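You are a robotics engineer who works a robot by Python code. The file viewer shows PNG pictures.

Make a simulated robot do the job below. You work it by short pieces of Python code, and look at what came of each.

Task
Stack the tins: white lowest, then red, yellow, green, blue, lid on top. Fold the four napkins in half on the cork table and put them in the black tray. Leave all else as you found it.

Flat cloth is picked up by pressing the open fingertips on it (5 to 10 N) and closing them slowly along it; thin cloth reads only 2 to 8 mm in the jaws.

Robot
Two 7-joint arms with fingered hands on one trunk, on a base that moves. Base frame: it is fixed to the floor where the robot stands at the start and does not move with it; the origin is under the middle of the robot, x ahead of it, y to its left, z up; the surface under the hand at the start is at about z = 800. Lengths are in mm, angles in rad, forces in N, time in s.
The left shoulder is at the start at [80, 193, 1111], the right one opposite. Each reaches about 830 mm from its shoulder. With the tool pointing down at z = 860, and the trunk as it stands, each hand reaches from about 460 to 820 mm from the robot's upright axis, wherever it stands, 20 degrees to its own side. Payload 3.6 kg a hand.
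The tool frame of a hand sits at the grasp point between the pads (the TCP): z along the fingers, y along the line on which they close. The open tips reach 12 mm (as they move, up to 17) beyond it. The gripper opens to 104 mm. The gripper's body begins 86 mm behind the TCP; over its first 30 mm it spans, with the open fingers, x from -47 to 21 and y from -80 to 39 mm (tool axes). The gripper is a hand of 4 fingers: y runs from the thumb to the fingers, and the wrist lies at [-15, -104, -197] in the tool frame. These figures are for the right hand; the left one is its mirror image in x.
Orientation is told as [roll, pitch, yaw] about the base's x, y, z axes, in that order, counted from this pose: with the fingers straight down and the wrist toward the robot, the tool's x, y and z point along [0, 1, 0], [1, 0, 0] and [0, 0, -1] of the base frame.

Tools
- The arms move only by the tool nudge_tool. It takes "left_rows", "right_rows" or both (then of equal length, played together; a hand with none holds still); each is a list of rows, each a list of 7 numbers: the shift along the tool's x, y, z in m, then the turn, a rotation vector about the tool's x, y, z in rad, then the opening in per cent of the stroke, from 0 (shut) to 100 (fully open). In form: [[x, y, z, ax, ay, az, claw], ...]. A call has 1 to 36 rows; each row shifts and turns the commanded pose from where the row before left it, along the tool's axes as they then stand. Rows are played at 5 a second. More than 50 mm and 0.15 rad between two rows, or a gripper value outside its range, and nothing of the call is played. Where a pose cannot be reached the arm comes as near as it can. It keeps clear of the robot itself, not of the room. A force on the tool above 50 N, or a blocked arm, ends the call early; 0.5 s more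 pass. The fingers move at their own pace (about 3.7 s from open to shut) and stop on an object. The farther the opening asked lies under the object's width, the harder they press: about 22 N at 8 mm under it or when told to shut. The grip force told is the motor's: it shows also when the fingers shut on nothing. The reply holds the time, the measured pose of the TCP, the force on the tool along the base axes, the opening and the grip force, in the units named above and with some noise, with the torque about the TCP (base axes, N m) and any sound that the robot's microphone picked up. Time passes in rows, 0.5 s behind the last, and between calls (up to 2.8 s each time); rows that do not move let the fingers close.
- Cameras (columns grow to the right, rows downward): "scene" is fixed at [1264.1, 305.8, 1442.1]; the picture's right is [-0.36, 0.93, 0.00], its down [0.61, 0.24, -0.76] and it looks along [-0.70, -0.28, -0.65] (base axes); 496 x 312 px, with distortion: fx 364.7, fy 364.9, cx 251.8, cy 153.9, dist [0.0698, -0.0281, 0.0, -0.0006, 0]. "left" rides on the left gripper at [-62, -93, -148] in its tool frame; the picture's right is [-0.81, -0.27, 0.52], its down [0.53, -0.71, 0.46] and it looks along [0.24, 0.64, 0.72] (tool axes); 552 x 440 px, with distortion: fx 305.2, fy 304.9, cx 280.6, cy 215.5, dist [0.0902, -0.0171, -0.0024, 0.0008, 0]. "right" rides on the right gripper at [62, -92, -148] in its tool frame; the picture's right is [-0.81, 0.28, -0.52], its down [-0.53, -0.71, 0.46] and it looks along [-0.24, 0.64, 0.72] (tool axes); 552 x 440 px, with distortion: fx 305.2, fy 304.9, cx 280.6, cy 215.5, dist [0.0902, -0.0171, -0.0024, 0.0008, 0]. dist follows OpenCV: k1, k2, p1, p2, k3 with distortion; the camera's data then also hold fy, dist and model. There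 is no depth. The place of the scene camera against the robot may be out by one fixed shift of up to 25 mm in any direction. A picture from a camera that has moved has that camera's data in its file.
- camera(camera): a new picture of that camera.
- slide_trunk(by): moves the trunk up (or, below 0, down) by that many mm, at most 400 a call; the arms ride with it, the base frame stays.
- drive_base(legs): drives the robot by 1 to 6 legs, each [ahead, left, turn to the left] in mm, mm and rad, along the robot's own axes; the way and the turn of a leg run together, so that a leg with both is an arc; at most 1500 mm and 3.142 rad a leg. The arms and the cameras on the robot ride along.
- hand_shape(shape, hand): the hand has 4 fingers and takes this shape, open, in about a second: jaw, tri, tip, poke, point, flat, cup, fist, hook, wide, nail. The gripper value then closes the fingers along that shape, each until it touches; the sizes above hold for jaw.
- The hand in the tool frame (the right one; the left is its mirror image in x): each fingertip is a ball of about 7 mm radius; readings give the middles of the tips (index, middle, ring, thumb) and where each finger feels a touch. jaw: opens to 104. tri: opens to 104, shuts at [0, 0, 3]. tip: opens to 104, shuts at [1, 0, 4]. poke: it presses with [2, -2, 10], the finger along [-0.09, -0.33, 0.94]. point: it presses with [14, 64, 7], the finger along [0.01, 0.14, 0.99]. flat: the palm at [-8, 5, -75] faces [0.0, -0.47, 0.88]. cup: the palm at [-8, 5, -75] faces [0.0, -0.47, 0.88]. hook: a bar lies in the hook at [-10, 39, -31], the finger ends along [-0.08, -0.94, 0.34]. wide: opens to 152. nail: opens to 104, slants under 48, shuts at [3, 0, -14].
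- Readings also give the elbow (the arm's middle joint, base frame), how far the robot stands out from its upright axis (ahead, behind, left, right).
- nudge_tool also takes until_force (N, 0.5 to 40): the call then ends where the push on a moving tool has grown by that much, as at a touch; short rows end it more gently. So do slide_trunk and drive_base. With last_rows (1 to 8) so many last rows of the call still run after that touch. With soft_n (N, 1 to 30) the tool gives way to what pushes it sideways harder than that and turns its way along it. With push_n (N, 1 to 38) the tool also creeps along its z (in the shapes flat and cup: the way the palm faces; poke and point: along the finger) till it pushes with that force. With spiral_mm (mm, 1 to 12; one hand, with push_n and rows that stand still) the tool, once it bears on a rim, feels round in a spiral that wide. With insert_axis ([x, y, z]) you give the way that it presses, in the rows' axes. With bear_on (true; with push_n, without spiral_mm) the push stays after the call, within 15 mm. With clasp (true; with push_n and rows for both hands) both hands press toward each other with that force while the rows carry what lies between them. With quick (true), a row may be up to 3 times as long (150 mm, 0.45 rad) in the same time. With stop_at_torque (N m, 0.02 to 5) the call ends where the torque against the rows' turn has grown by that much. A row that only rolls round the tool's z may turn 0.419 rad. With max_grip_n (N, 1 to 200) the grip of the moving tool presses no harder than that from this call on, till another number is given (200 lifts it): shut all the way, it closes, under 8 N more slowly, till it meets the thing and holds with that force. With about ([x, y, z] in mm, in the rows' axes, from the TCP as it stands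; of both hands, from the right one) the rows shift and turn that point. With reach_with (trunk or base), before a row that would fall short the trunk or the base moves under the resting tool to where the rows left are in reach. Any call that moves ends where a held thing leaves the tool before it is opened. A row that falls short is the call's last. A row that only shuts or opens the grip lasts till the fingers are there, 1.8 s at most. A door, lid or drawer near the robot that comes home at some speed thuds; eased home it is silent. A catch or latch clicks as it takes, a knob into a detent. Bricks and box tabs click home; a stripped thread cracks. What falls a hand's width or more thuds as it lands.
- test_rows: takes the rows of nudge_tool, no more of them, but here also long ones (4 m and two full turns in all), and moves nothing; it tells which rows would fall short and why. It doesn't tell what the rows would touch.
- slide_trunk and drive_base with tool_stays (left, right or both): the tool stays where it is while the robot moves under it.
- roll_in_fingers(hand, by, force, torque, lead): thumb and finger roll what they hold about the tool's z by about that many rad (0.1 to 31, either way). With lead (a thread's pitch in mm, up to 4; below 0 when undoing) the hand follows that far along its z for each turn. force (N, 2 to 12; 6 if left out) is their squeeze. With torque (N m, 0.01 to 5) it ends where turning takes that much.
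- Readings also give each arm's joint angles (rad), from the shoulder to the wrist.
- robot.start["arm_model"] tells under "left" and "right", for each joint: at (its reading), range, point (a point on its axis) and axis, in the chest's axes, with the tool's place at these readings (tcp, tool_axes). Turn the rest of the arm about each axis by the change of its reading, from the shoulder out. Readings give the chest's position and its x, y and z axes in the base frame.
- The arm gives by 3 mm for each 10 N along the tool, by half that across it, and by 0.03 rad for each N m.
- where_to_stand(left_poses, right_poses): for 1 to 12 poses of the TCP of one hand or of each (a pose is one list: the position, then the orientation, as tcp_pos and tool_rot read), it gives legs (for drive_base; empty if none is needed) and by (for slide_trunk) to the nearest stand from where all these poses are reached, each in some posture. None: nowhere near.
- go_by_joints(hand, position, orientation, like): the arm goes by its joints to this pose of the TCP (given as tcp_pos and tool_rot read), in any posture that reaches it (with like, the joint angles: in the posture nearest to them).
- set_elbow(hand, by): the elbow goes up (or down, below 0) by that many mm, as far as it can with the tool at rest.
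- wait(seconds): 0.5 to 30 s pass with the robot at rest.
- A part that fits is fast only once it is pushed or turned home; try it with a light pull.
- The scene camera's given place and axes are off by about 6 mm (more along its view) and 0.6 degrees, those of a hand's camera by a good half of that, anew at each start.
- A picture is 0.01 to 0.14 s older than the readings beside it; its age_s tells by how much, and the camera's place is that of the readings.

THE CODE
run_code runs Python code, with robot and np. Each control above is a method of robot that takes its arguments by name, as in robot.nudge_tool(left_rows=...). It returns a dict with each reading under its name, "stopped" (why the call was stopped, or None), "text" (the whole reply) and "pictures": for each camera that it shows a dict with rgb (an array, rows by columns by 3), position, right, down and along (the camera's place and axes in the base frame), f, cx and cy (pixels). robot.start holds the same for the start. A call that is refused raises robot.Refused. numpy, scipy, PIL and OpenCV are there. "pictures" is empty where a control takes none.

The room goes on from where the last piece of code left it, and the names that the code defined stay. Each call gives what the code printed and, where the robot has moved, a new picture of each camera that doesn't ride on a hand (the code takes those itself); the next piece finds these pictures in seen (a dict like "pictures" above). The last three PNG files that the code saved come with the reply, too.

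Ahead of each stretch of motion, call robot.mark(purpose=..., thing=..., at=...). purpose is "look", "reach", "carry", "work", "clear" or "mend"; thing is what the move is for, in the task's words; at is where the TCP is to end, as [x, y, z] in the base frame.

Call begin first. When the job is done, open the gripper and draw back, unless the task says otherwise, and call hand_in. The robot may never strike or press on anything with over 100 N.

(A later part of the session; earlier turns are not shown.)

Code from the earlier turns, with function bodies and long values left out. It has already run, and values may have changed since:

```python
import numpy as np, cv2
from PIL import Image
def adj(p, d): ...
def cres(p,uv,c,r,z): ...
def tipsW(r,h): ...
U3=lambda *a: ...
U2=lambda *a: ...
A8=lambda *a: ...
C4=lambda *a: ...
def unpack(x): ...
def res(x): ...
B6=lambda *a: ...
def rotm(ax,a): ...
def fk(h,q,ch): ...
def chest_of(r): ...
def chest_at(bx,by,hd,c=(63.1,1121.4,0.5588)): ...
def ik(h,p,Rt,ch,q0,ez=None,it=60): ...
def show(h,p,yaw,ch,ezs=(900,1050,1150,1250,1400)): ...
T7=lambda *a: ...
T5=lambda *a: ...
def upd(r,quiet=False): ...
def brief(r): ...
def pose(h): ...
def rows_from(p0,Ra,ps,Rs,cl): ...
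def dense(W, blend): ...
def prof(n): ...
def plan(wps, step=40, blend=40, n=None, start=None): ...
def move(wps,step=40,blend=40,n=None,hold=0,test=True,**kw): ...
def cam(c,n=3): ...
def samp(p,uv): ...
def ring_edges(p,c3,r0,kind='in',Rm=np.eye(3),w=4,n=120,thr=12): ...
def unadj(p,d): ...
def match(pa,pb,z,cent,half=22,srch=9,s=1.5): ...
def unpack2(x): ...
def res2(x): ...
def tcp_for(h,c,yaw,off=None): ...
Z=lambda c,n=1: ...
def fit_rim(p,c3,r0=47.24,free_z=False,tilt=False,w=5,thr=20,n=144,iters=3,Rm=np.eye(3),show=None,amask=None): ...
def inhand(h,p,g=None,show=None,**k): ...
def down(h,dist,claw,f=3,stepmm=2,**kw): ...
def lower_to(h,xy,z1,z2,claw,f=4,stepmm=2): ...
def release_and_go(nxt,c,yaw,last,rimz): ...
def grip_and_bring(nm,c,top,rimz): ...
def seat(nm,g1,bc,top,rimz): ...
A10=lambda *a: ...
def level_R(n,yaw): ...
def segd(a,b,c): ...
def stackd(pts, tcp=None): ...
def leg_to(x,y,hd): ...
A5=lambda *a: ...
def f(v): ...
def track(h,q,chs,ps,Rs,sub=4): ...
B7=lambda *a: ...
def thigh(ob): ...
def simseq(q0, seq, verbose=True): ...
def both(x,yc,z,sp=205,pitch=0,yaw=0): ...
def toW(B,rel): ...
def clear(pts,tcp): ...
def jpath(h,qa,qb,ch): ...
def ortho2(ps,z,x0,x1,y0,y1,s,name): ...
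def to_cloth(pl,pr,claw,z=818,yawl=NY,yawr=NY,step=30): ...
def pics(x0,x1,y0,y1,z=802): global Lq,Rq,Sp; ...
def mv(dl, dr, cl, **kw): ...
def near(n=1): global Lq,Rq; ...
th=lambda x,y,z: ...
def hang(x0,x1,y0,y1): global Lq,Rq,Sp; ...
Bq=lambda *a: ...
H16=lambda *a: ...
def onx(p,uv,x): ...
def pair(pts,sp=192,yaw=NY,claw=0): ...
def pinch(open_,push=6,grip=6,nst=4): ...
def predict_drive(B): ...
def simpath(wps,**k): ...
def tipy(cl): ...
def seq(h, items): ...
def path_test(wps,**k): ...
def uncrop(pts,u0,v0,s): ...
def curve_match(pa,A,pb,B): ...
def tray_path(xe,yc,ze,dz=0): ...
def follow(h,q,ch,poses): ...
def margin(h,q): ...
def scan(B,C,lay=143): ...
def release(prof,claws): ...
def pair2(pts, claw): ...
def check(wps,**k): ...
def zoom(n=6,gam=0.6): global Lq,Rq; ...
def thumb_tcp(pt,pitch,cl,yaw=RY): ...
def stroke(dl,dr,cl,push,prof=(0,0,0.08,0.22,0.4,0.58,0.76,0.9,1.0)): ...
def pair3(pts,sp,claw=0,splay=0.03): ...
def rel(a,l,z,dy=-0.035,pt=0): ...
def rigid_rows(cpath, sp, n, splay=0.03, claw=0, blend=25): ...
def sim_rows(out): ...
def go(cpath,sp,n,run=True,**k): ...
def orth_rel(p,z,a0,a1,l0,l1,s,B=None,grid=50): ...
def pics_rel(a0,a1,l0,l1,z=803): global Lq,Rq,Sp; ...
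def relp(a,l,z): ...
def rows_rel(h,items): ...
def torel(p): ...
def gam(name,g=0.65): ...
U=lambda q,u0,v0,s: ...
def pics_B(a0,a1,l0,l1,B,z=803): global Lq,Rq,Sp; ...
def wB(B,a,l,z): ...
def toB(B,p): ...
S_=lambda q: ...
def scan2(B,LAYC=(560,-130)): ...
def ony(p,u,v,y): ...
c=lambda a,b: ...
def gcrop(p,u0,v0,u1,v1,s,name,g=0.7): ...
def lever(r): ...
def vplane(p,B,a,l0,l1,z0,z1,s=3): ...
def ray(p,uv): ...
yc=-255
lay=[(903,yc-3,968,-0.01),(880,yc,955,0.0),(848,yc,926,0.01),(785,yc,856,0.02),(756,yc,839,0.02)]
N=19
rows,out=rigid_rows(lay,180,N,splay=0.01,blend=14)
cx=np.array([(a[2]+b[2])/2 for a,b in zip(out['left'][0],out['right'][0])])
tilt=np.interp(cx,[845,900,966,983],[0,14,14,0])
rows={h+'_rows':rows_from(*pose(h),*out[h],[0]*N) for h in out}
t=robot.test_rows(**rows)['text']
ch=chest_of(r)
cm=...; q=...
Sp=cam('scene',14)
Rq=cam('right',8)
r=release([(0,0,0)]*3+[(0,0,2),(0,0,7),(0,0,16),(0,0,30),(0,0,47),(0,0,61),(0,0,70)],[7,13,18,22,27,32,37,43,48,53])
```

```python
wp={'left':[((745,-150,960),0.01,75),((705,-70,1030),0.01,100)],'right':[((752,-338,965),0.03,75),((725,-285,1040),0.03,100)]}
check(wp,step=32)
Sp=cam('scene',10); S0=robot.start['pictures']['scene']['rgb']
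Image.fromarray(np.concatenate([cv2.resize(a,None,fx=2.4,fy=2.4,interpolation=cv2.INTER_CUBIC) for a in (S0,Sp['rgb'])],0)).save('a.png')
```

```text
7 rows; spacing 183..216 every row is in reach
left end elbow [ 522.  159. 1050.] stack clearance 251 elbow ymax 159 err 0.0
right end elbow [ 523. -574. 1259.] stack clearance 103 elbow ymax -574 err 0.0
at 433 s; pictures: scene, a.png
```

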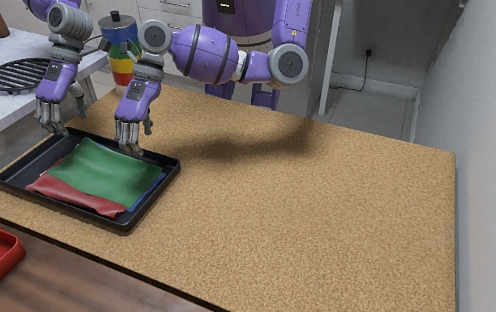

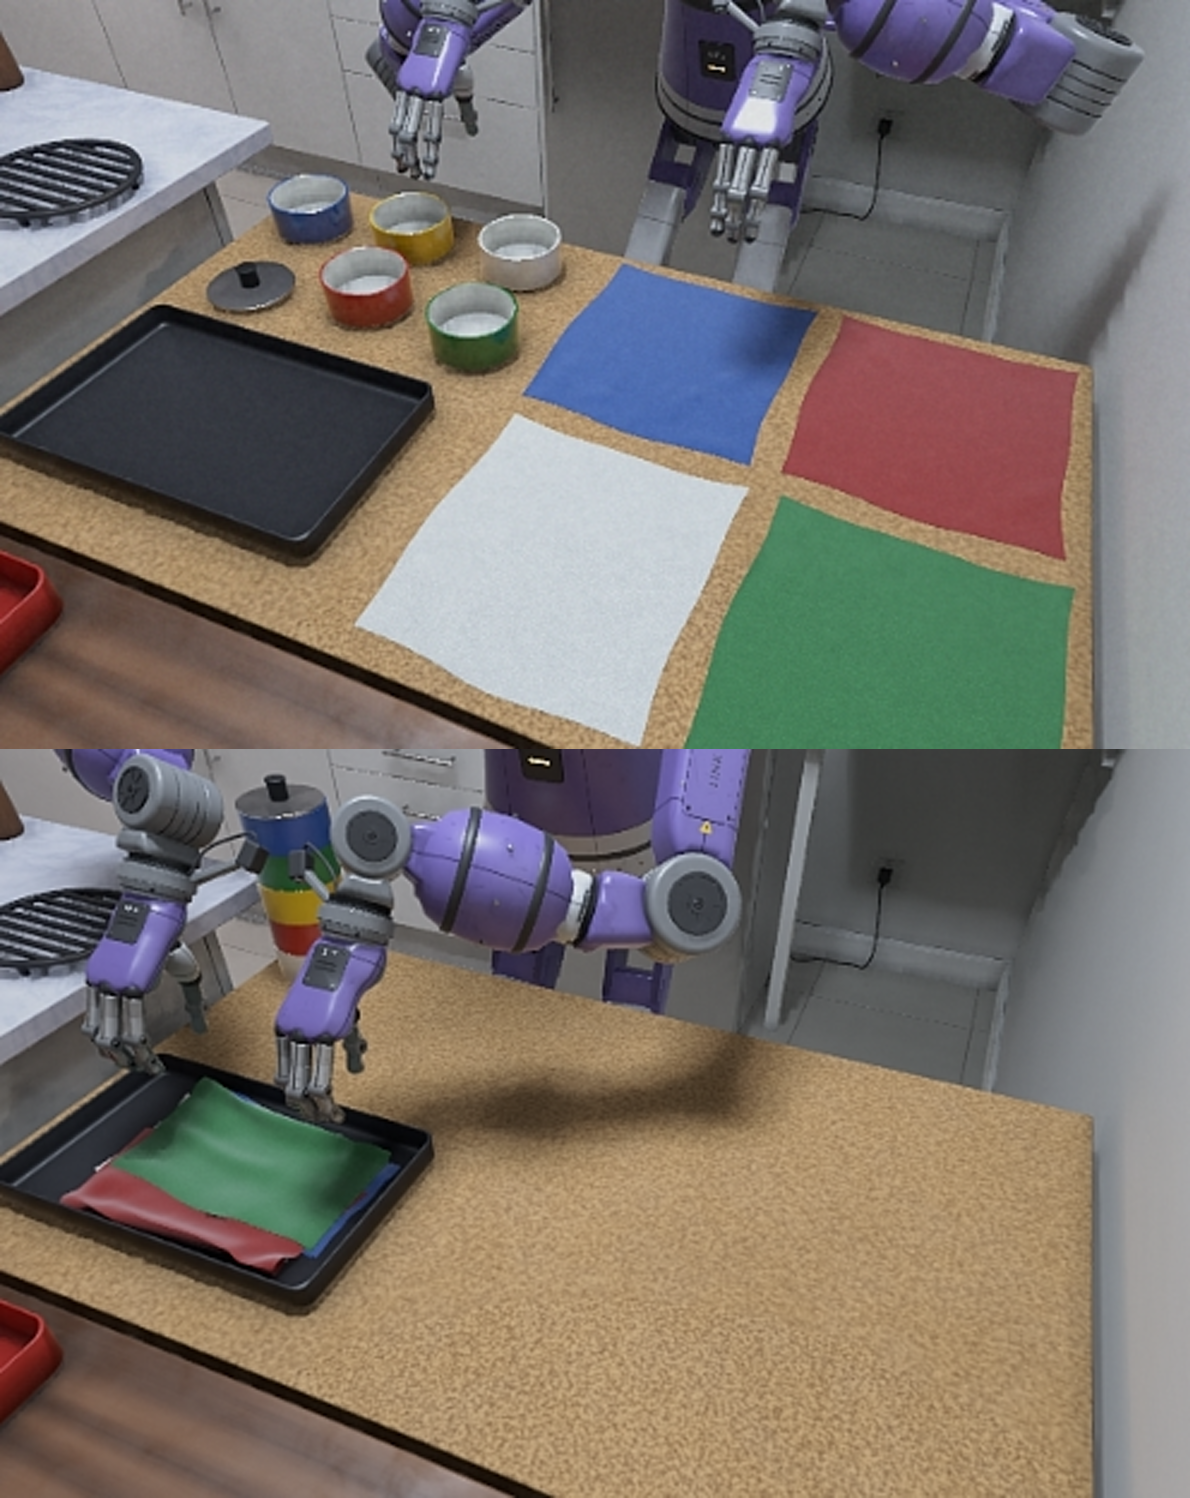

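```python
robot.mark(purpose="clear",thing="green napkin",at=[715,-178,1035])
r=move(wp,n=9)
pics(680,950,-480,-80,818)
Sp=cam('scene',10); gcrop(Sp,70,0,190,110,9,'a.png',0.9)
```

```text
t 435.1 stopped: None | base [289.2, -137.8, 0.007] chest [307.1, -137.3, 1276.2] out [510.0, 260.0, 370.0, 500.0]
  l [704.7, -70.1, 1030.8] [0.002, 0.005, 0.01] F [0.0, 0.1, 0.0] w 101.1 g 0.0 elb [524.0, 158.0, 1050.0]
  r [725.3, -285.2, 1040.8] [-0.003, 0.0, 0.03] F [0.5, -0.2, 0.0] w 100.4 g 0.0 elb [523.0, -574.0, 1259.0]
   + left joints allow a turn about the tool's z of : [4.363, 0.0]
   + right joints allow a turn about the tool's z of : [1.745, -4.014]
at 435 s; pictures: scene, b.png, c.png, a.png
```

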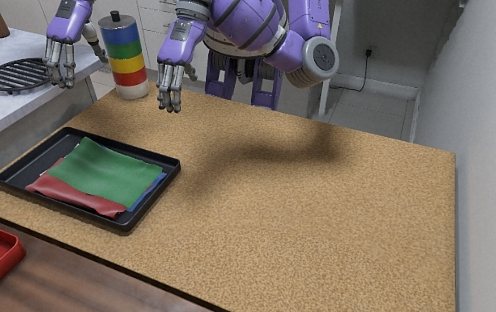

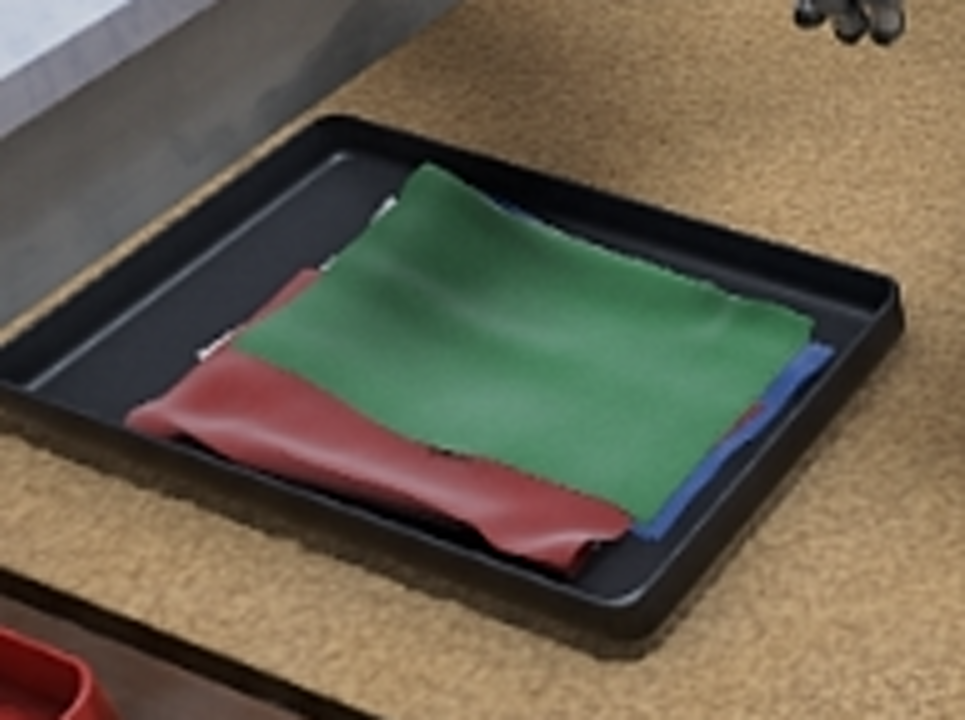

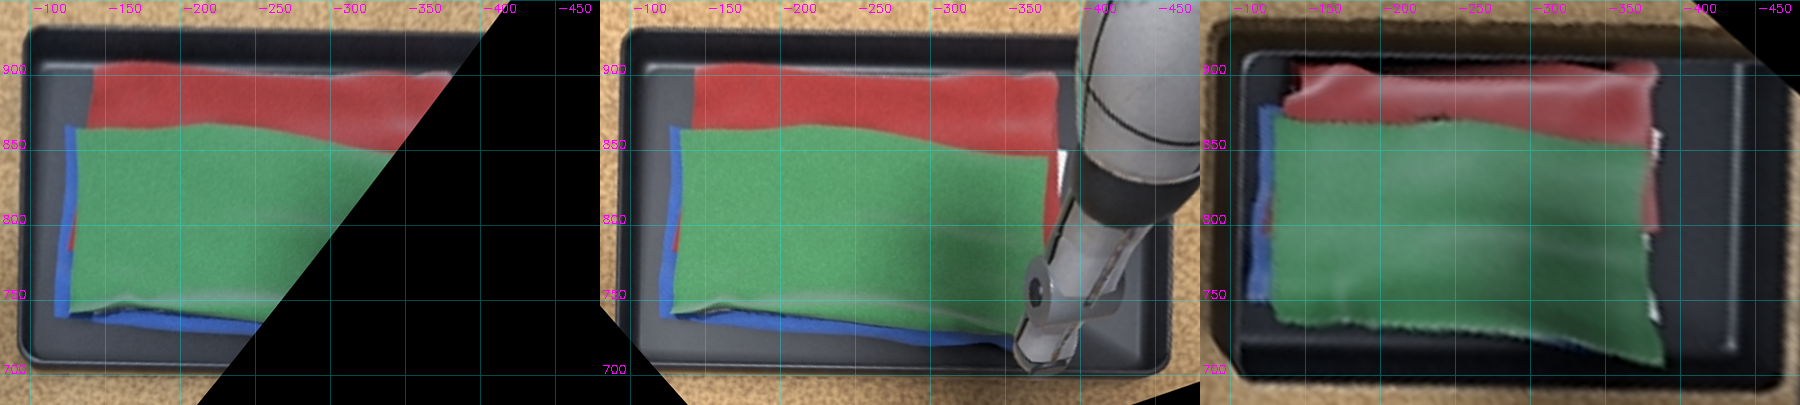

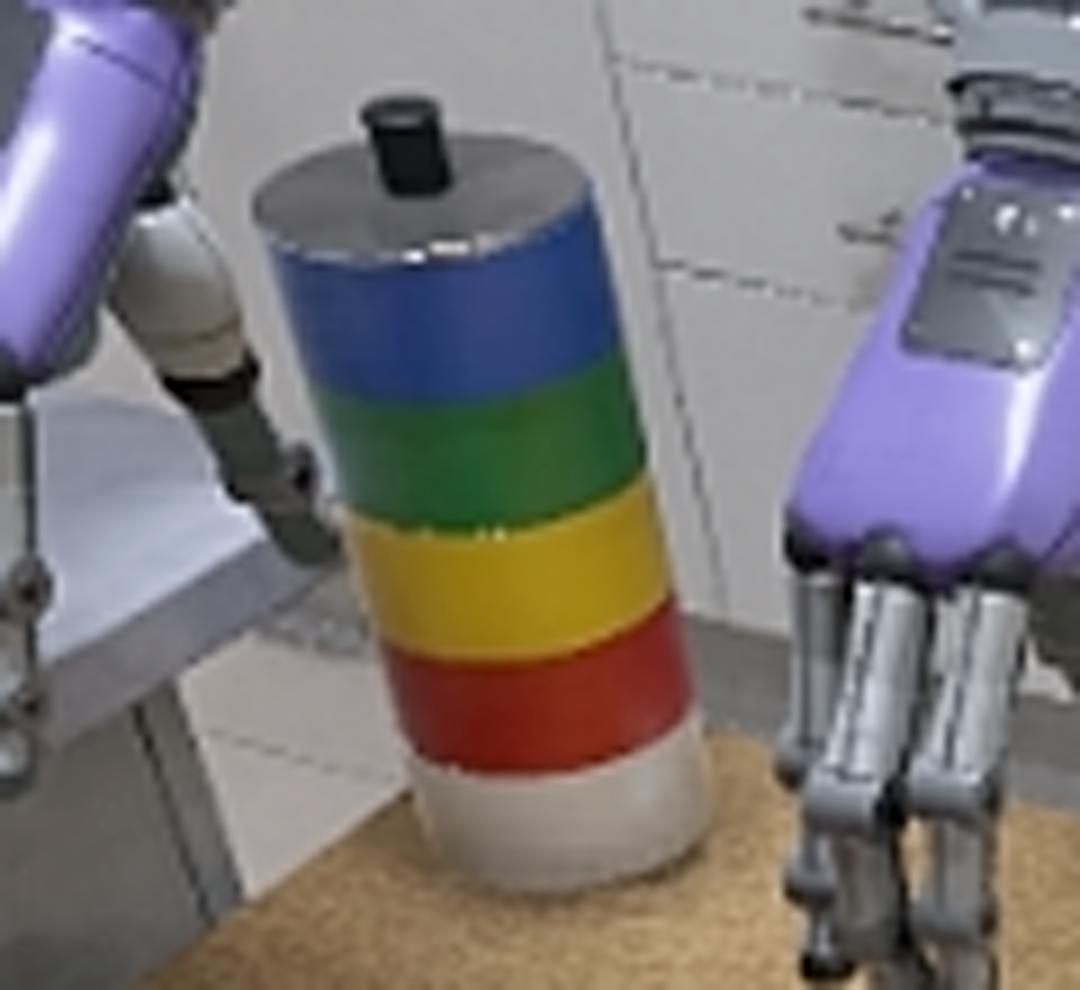

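Request:
hand_in()

```text
Handed in.
```

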